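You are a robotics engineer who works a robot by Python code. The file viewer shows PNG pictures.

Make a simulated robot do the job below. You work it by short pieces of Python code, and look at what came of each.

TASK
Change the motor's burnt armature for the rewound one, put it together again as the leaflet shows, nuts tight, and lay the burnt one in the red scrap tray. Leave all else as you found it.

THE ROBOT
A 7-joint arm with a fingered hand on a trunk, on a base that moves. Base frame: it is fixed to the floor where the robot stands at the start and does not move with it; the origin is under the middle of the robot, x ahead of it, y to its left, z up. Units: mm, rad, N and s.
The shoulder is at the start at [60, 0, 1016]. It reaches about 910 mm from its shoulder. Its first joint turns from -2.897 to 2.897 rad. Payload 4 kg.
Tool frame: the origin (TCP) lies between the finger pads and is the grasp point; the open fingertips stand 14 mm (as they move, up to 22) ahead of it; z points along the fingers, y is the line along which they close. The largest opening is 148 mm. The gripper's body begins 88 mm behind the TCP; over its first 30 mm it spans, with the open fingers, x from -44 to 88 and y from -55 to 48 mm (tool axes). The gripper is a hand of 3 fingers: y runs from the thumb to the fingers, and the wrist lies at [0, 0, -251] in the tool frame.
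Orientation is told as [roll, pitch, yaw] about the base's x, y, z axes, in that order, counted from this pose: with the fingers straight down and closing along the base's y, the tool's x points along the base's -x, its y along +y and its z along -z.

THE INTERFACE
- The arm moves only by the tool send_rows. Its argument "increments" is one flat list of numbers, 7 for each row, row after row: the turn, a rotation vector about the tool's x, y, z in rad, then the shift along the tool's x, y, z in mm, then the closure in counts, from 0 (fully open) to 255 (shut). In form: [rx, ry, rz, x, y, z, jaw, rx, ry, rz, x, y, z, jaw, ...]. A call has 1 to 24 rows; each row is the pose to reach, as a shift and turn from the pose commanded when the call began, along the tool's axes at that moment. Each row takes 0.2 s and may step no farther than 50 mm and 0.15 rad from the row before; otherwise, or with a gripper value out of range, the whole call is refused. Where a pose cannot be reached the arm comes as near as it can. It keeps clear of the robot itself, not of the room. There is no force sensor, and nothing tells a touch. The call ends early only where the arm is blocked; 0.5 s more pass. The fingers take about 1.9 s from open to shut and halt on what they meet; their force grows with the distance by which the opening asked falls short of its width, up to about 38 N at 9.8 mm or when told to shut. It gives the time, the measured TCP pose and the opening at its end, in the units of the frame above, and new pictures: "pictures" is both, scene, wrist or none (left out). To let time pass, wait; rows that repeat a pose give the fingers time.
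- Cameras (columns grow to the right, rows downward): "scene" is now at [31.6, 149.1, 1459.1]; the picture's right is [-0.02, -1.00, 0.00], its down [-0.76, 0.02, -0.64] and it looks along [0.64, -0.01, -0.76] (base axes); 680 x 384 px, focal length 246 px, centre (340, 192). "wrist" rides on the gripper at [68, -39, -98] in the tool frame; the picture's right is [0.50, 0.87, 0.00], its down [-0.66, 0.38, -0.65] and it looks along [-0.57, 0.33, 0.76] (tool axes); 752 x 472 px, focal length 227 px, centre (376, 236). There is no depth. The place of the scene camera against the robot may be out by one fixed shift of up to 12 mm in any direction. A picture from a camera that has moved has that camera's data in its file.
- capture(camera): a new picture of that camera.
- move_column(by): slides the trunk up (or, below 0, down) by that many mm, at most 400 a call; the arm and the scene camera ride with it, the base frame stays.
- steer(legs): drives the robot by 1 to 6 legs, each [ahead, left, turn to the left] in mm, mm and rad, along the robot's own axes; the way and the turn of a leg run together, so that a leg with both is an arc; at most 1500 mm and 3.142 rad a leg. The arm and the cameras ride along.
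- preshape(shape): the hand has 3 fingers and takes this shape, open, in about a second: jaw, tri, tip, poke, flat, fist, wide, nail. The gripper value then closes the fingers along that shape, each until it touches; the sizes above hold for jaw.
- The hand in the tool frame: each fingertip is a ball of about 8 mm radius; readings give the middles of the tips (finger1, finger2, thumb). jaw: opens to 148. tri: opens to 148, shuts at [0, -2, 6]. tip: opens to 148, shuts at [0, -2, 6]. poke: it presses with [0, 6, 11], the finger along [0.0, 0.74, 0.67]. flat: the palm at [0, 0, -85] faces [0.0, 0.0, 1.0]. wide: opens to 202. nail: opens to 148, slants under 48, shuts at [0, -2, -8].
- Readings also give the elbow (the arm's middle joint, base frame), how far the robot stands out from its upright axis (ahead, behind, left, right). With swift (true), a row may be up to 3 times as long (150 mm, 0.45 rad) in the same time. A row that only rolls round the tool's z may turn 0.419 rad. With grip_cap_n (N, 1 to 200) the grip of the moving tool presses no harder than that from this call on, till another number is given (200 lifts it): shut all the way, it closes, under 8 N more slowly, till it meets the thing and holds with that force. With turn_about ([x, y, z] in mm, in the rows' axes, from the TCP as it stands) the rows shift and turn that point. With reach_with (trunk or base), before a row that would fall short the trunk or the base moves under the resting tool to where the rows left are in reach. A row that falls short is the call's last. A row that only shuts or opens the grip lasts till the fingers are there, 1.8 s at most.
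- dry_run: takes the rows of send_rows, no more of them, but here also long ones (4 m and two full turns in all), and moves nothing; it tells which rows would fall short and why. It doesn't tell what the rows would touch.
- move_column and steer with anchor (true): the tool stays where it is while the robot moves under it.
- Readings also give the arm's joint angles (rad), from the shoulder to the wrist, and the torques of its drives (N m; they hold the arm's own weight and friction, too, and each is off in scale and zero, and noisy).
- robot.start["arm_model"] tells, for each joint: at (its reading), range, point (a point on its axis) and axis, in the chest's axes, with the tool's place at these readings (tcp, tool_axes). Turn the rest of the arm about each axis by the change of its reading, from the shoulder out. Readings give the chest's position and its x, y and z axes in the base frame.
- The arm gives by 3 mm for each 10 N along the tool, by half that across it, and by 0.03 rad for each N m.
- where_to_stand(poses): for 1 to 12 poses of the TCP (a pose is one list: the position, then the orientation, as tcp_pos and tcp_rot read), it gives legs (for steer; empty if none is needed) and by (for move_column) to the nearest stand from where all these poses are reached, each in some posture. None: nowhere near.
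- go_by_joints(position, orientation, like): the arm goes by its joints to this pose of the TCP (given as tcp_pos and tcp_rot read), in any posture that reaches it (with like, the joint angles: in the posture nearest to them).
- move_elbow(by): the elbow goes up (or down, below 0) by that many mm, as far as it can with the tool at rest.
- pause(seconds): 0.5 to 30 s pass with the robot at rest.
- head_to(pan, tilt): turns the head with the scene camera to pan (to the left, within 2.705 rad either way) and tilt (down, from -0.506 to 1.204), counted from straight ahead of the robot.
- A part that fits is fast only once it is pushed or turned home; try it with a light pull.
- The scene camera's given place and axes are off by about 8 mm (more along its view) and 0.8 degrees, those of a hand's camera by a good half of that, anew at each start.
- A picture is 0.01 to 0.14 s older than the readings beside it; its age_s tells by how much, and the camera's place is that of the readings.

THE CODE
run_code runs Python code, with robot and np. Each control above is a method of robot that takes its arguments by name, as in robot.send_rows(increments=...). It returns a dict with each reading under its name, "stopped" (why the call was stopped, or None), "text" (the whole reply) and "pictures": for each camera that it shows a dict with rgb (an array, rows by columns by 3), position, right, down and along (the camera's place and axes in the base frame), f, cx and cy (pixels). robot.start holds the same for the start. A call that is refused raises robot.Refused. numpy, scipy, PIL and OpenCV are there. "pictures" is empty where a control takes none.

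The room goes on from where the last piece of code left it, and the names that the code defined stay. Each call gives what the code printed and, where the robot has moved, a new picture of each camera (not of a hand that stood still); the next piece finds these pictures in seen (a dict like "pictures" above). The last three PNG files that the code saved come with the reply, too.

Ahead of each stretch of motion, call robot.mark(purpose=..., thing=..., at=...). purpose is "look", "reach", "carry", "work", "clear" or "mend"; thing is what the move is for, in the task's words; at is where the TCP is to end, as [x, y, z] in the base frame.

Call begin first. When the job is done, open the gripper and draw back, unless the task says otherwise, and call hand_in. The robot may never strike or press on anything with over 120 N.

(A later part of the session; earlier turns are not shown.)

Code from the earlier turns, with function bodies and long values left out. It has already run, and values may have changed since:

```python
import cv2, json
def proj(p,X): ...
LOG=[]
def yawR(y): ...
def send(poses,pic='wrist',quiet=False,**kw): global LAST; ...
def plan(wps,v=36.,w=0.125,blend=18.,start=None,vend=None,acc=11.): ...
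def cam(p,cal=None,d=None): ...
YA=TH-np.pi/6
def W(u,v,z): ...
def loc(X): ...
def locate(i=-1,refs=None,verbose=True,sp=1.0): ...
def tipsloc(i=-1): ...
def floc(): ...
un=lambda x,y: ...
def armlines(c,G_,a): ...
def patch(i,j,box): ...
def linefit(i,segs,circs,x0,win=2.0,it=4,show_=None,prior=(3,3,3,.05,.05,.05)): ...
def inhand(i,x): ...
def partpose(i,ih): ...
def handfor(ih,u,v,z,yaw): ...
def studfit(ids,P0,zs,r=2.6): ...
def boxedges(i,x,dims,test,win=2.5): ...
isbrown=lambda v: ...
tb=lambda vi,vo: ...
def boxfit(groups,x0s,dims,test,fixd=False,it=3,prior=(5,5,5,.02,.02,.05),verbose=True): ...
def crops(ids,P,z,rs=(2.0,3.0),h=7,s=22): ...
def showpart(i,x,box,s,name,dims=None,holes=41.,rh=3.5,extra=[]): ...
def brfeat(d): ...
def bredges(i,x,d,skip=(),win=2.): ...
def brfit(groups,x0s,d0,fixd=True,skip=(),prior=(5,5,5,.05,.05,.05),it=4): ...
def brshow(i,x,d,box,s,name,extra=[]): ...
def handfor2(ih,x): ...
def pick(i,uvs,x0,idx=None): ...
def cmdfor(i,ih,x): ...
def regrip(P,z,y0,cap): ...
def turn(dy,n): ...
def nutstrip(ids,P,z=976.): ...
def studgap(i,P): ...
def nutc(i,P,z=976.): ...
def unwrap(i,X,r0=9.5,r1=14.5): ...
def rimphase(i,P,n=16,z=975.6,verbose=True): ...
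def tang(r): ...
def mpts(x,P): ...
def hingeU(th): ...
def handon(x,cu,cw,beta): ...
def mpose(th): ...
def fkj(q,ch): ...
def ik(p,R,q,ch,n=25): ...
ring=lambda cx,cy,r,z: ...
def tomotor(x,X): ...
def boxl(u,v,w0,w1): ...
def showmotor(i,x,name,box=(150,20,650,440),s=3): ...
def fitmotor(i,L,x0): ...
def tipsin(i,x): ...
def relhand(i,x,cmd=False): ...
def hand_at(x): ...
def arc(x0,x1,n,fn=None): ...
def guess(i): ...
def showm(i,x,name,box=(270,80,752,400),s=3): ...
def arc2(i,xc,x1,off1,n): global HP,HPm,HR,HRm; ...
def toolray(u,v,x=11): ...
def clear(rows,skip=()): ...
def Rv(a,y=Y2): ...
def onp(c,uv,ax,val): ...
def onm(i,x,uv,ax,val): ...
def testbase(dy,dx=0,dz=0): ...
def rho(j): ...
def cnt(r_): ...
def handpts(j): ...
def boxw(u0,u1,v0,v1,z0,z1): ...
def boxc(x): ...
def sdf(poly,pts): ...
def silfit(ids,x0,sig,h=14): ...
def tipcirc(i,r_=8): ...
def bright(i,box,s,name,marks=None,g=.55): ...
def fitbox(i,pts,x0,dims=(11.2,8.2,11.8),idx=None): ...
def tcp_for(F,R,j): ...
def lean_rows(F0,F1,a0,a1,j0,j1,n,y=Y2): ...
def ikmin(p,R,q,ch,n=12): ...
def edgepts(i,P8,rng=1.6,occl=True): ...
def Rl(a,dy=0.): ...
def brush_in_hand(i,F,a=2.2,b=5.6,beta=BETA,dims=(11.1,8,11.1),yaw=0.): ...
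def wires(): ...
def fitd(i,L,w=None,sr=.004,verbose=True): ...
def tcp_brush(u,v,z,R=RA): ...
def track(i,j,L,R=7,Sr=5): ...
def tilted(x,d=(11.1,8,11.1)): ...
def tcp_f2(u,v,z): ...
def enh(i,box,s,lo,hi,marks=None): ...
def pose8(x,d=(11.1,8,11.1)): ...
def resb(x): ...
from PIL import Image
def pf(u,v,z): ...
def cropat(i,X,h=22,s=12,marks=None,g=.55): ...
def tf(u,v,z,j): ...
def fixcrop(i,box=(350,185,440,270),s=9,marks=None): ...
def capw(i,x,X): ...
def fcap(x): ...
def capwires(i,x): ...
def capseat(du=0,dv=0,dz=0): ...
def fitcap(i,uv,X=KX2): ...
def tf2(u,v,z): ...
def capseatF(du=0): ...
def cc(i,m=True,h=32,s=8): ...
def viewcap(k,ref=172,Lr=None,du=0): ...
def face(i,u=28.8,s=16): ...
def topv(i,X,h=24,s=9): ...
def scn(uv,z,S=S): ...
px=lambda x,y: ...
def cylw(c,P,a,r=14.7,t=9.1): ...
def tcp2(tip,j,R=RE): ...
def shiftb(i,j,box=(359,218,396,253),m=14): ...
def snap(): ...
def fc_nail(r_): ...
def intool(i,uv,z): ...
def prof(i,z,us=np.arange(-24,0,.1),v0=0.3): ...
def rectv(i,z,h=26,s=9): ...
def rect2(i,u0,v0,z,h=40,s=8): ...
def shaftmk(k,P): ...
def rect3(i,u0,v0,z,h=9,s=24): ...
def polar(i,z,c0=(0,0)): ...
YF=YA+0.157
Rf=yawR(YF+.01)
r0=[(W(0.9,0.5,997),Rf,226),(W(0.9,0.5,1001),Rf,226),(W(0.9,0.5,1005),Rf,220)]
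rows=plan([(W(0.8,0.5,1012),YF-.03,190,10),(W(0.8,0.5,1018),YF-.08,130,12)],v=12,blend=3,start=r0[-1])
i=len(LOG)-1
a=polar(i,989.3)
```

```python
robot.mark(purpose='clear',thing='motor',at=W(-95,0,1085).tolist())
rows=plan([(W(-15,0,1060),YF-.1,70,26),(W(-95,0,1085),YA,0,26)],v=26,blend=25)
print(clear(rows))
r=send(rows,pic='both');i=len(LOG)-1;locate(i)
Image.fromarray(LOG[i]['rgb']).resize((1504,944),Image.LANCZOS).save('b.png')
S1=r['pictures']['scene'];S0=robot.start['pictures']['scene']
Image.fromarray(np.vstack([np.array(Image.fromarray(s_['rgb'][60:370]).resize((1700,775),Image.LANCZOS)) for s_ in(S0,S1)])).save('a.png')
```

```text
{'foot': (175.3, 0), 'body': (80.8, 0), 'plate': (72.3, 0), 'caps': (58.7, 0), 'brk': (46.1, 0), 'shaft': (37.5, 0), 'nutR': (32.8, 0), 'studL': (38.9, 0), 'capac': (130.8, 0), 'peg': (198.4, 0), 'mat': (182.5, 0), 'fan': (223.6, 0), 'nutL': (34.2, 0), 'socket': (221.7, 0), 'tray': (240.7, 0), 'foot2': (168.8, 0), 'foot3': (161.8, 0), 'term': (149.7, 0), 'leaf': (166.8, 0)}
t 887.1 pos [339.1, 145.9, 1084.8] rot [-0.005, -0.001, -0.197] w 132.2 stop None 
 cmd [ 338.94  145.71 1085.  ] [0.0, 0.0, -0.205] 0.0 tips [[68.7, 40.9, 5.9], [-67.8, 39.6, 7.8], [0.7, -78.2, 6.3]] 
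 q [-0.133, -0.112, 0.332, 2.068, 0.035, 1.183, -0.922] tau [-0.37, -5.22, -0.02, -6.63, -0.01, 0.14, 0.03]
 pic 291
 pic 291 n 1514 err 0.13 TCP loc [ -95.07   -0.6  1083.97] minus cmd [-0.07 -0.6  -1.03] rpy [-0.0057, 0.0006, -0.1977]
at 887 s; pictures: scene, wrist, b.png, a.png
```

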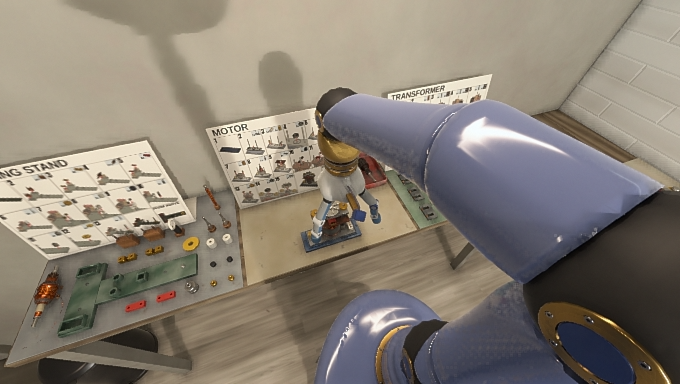

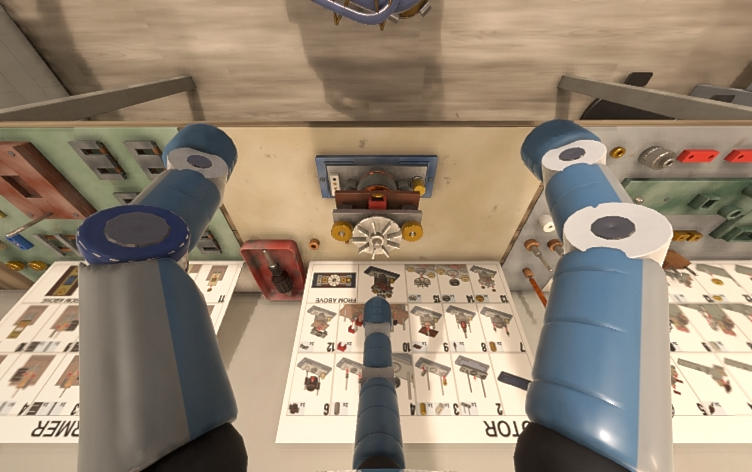

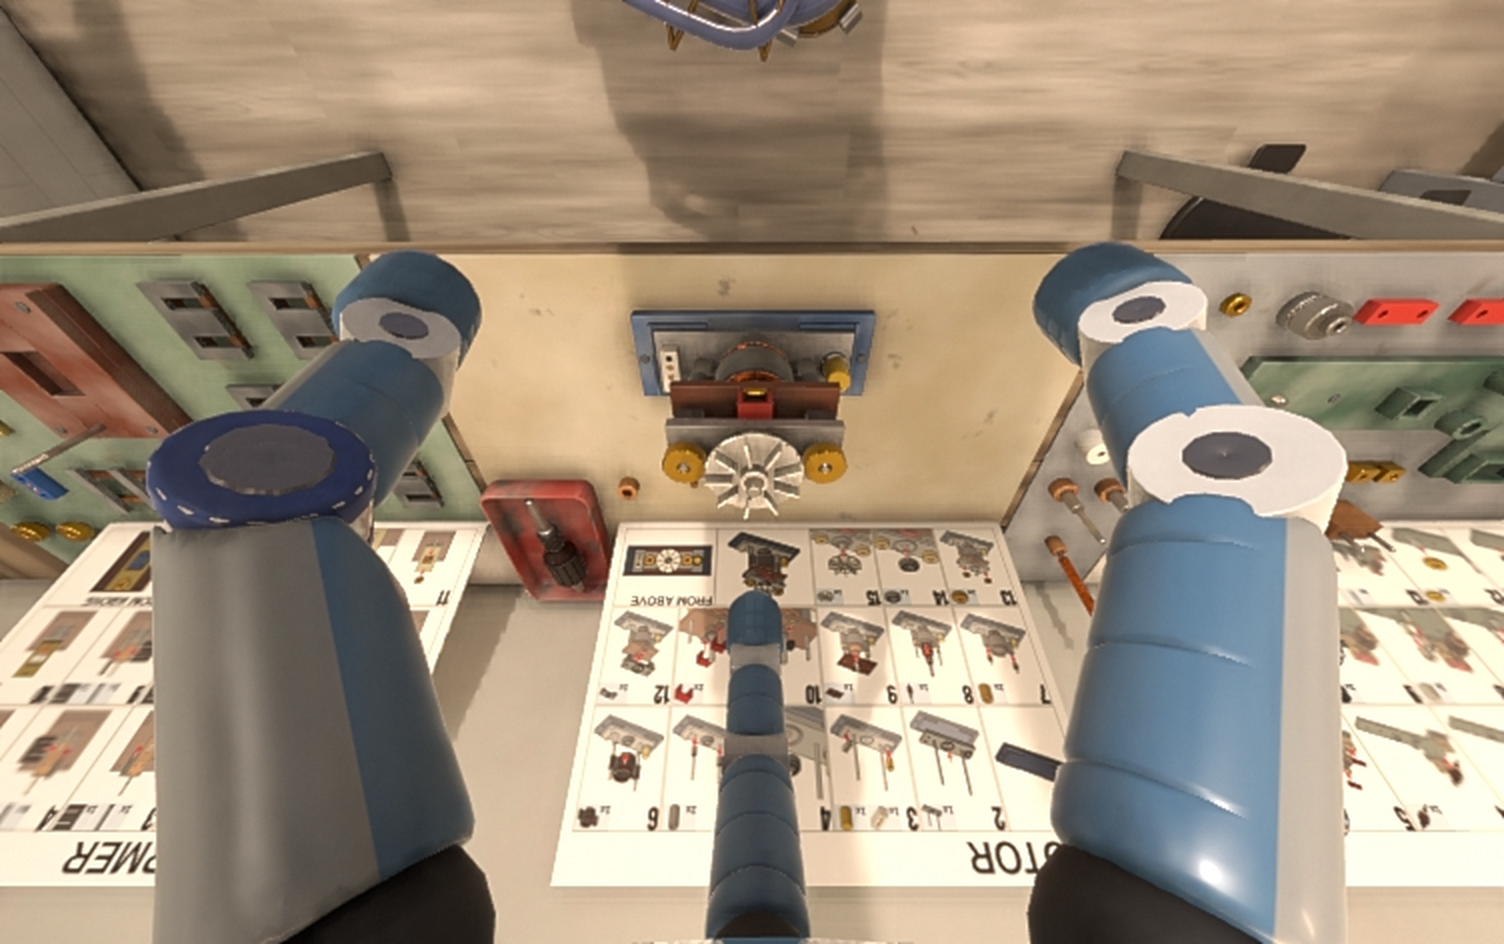

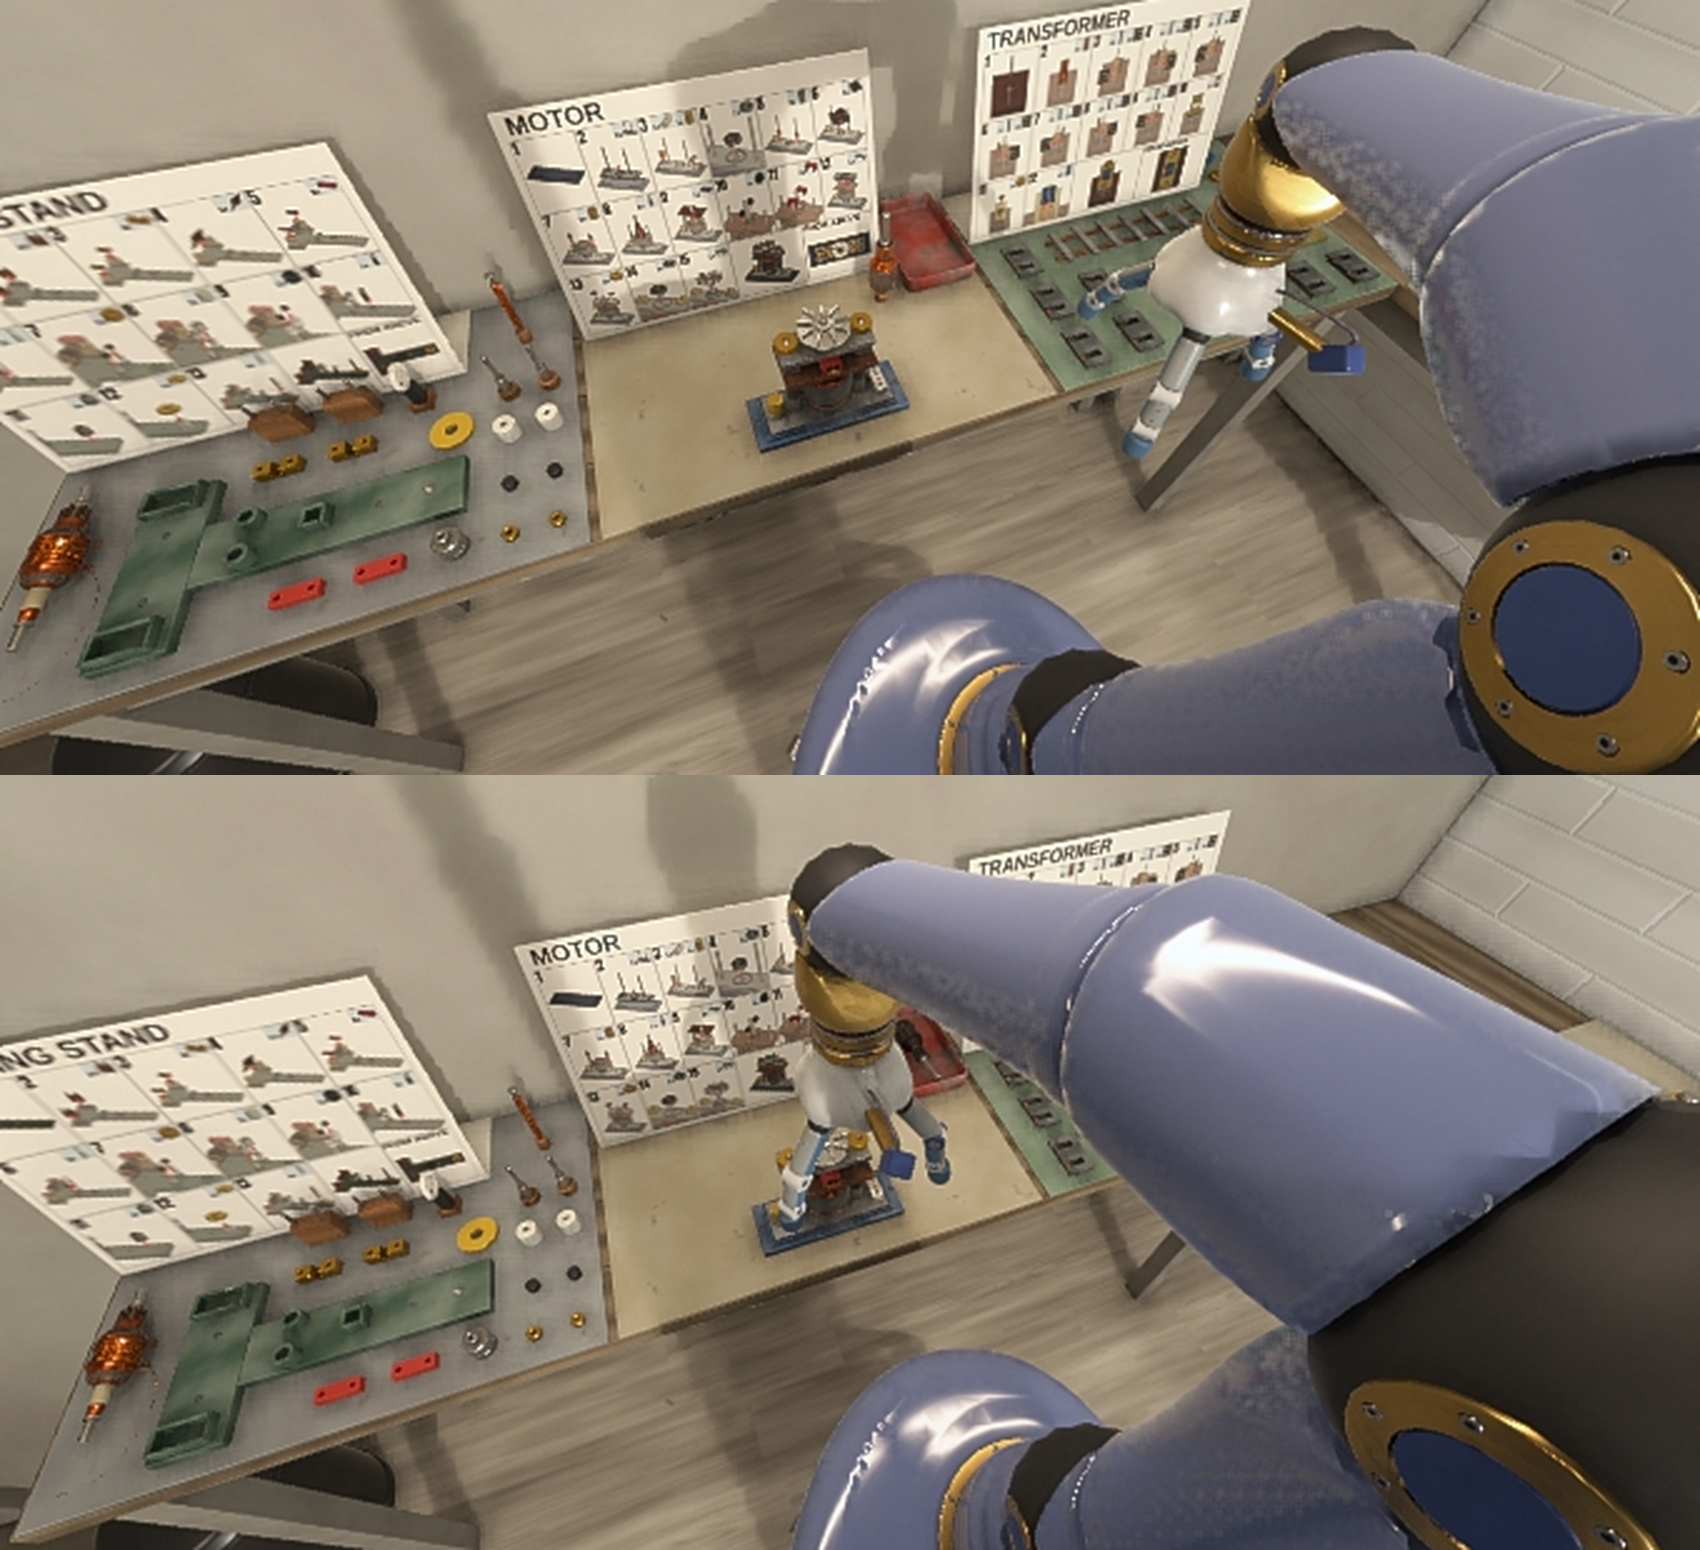

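```python
ims=[]
for k in range(253,292):
    c=cam(LOG[k]);X=W(22,0,946);d=X-c['position']
    if d@c['along']<15: continue
    u=proj(c,X)
    if 0<u[0]<752 and 0<u[1]<472: print(k,u.round(),loc(c['position']).round())
for k in(255,256,257,258,259):
    I=(255*(LOG[k]['rgb'][372:472,330:500]/255.)**.6).astype(np.uint8);ims.append(cv2.resize(I,None,fx=4,fy=4,interpolation=cv2.INTER_CUBIC))
c=cam(LOG[291]);ims.append(cv2.resize(np.ascontiguousarray(LOG[291]['rgb'][150:265,290:460]),(680,400),interpolation=cv2.INTER_CUBIC))
Image.fromarray(np.vstack([np.hstack(ims[0:2]),np.hstack(ims[2:4]),np.hstack(ims[4:6])])).save('a.png')
```

```text
253 [559. 359.] [166. -61. 993.]
254 [375. 194.] [ -76.   -1. 1109.]
255 [393. 400.] [  75. -216.  996.]
266 [707. 191.] [ -22. -127. 1023.]
267 [376. 202.] [ -74.   -0. 1096.]
268 [376. 207.] [ -75.   -1. 1092.]
269 [376. 213.] [ -75.   -0. 1084.]
270 [375. 217.] [ -74.    0. 1077.]
271 [376. 225.] [ -74.   -0. 1069.]
272 [376. 233.] [ -75.   -1. 1061.]
273 [377. 233.] [ -74.   -1. 1059.]
274 [376. 237.] [ -75.   -0. 1056.]
275 [375. 234.] [ -75.    0. 1059.]
279 [374. 189.] [ -73.    1. 1114.]
280 [374. 199.] [ -74.    1. 1102.]
281 [375. 211.] [ -74.    0. 1084.]
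282 [374. 213.] [ -75.    1. 1083.]
283 [374. 211.] [ -74.    1. 1085.]
284 [374. 213.] [ -74.    1. 1082.]
285 [374. 213.] [ -74.    1. 1082.]
286 [374. 212.] [ -74.    1. 1083.]
287 [369. 213.] [ -74.  -11. 1082.]
288 [374. 195.] [ -74.   -6. 1107.]
289 [372. 205.] [ -73.  -13. 1092.]
290 [374. 195.] [ -74.   -6. 1108.]
291 [376. 232.] [-170.   -2. 1176.]
at 887 s; pictures: a.png
```

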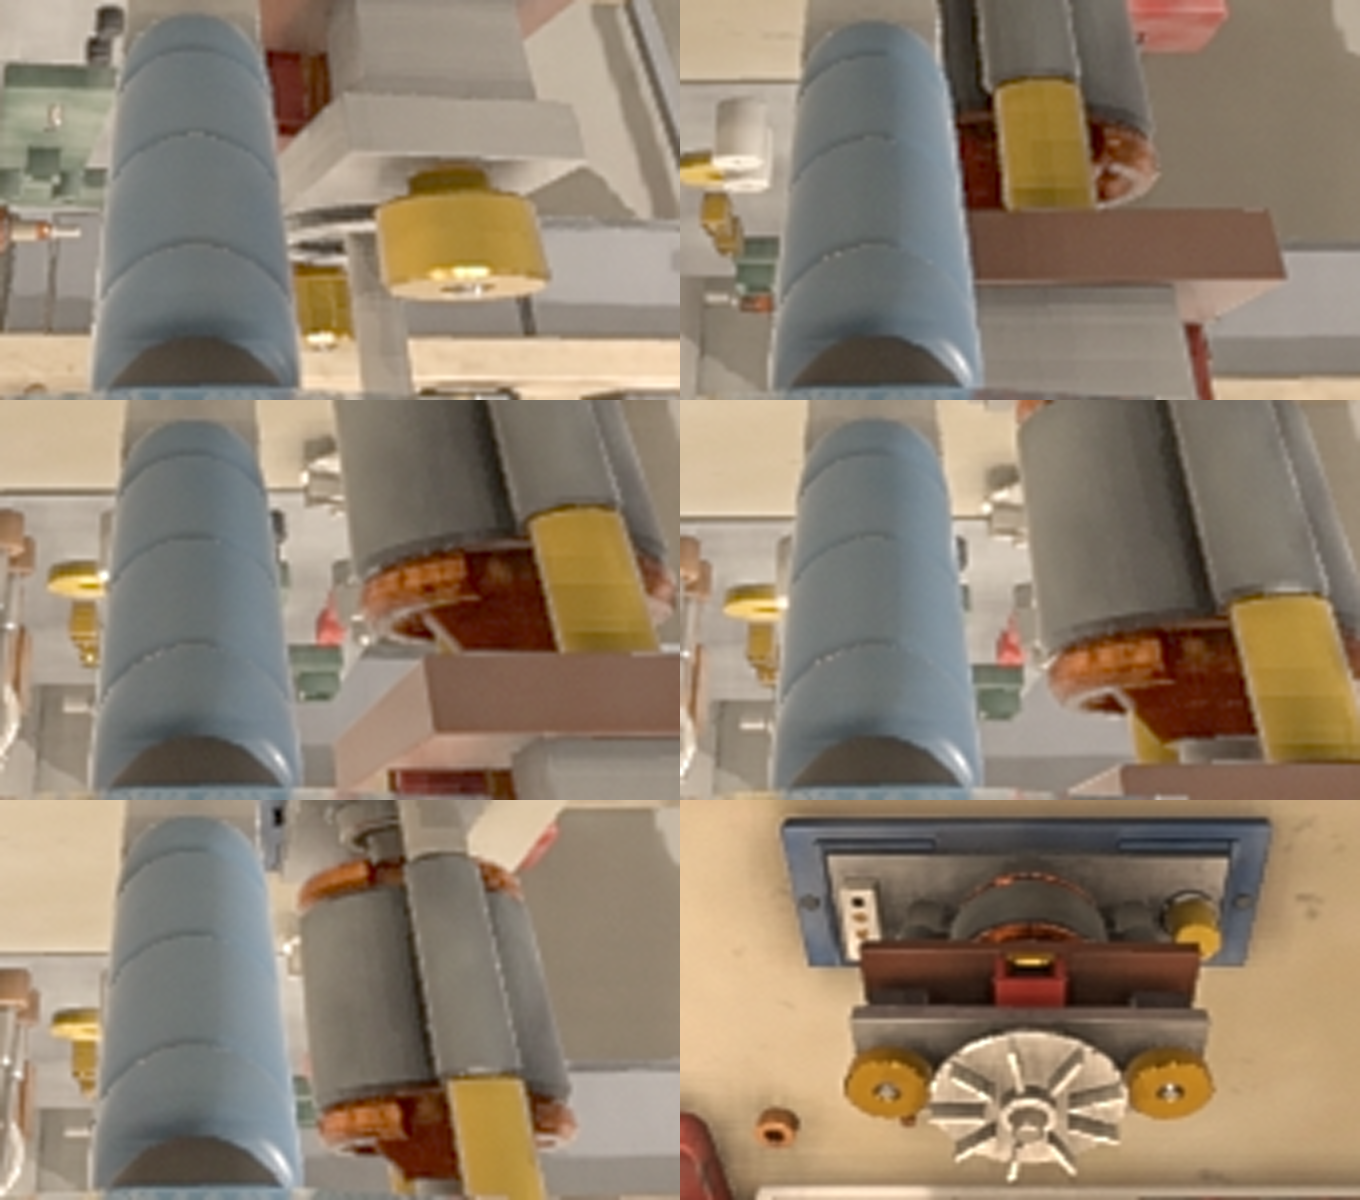

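Request:
hand_in()

```text
Handed in.
```

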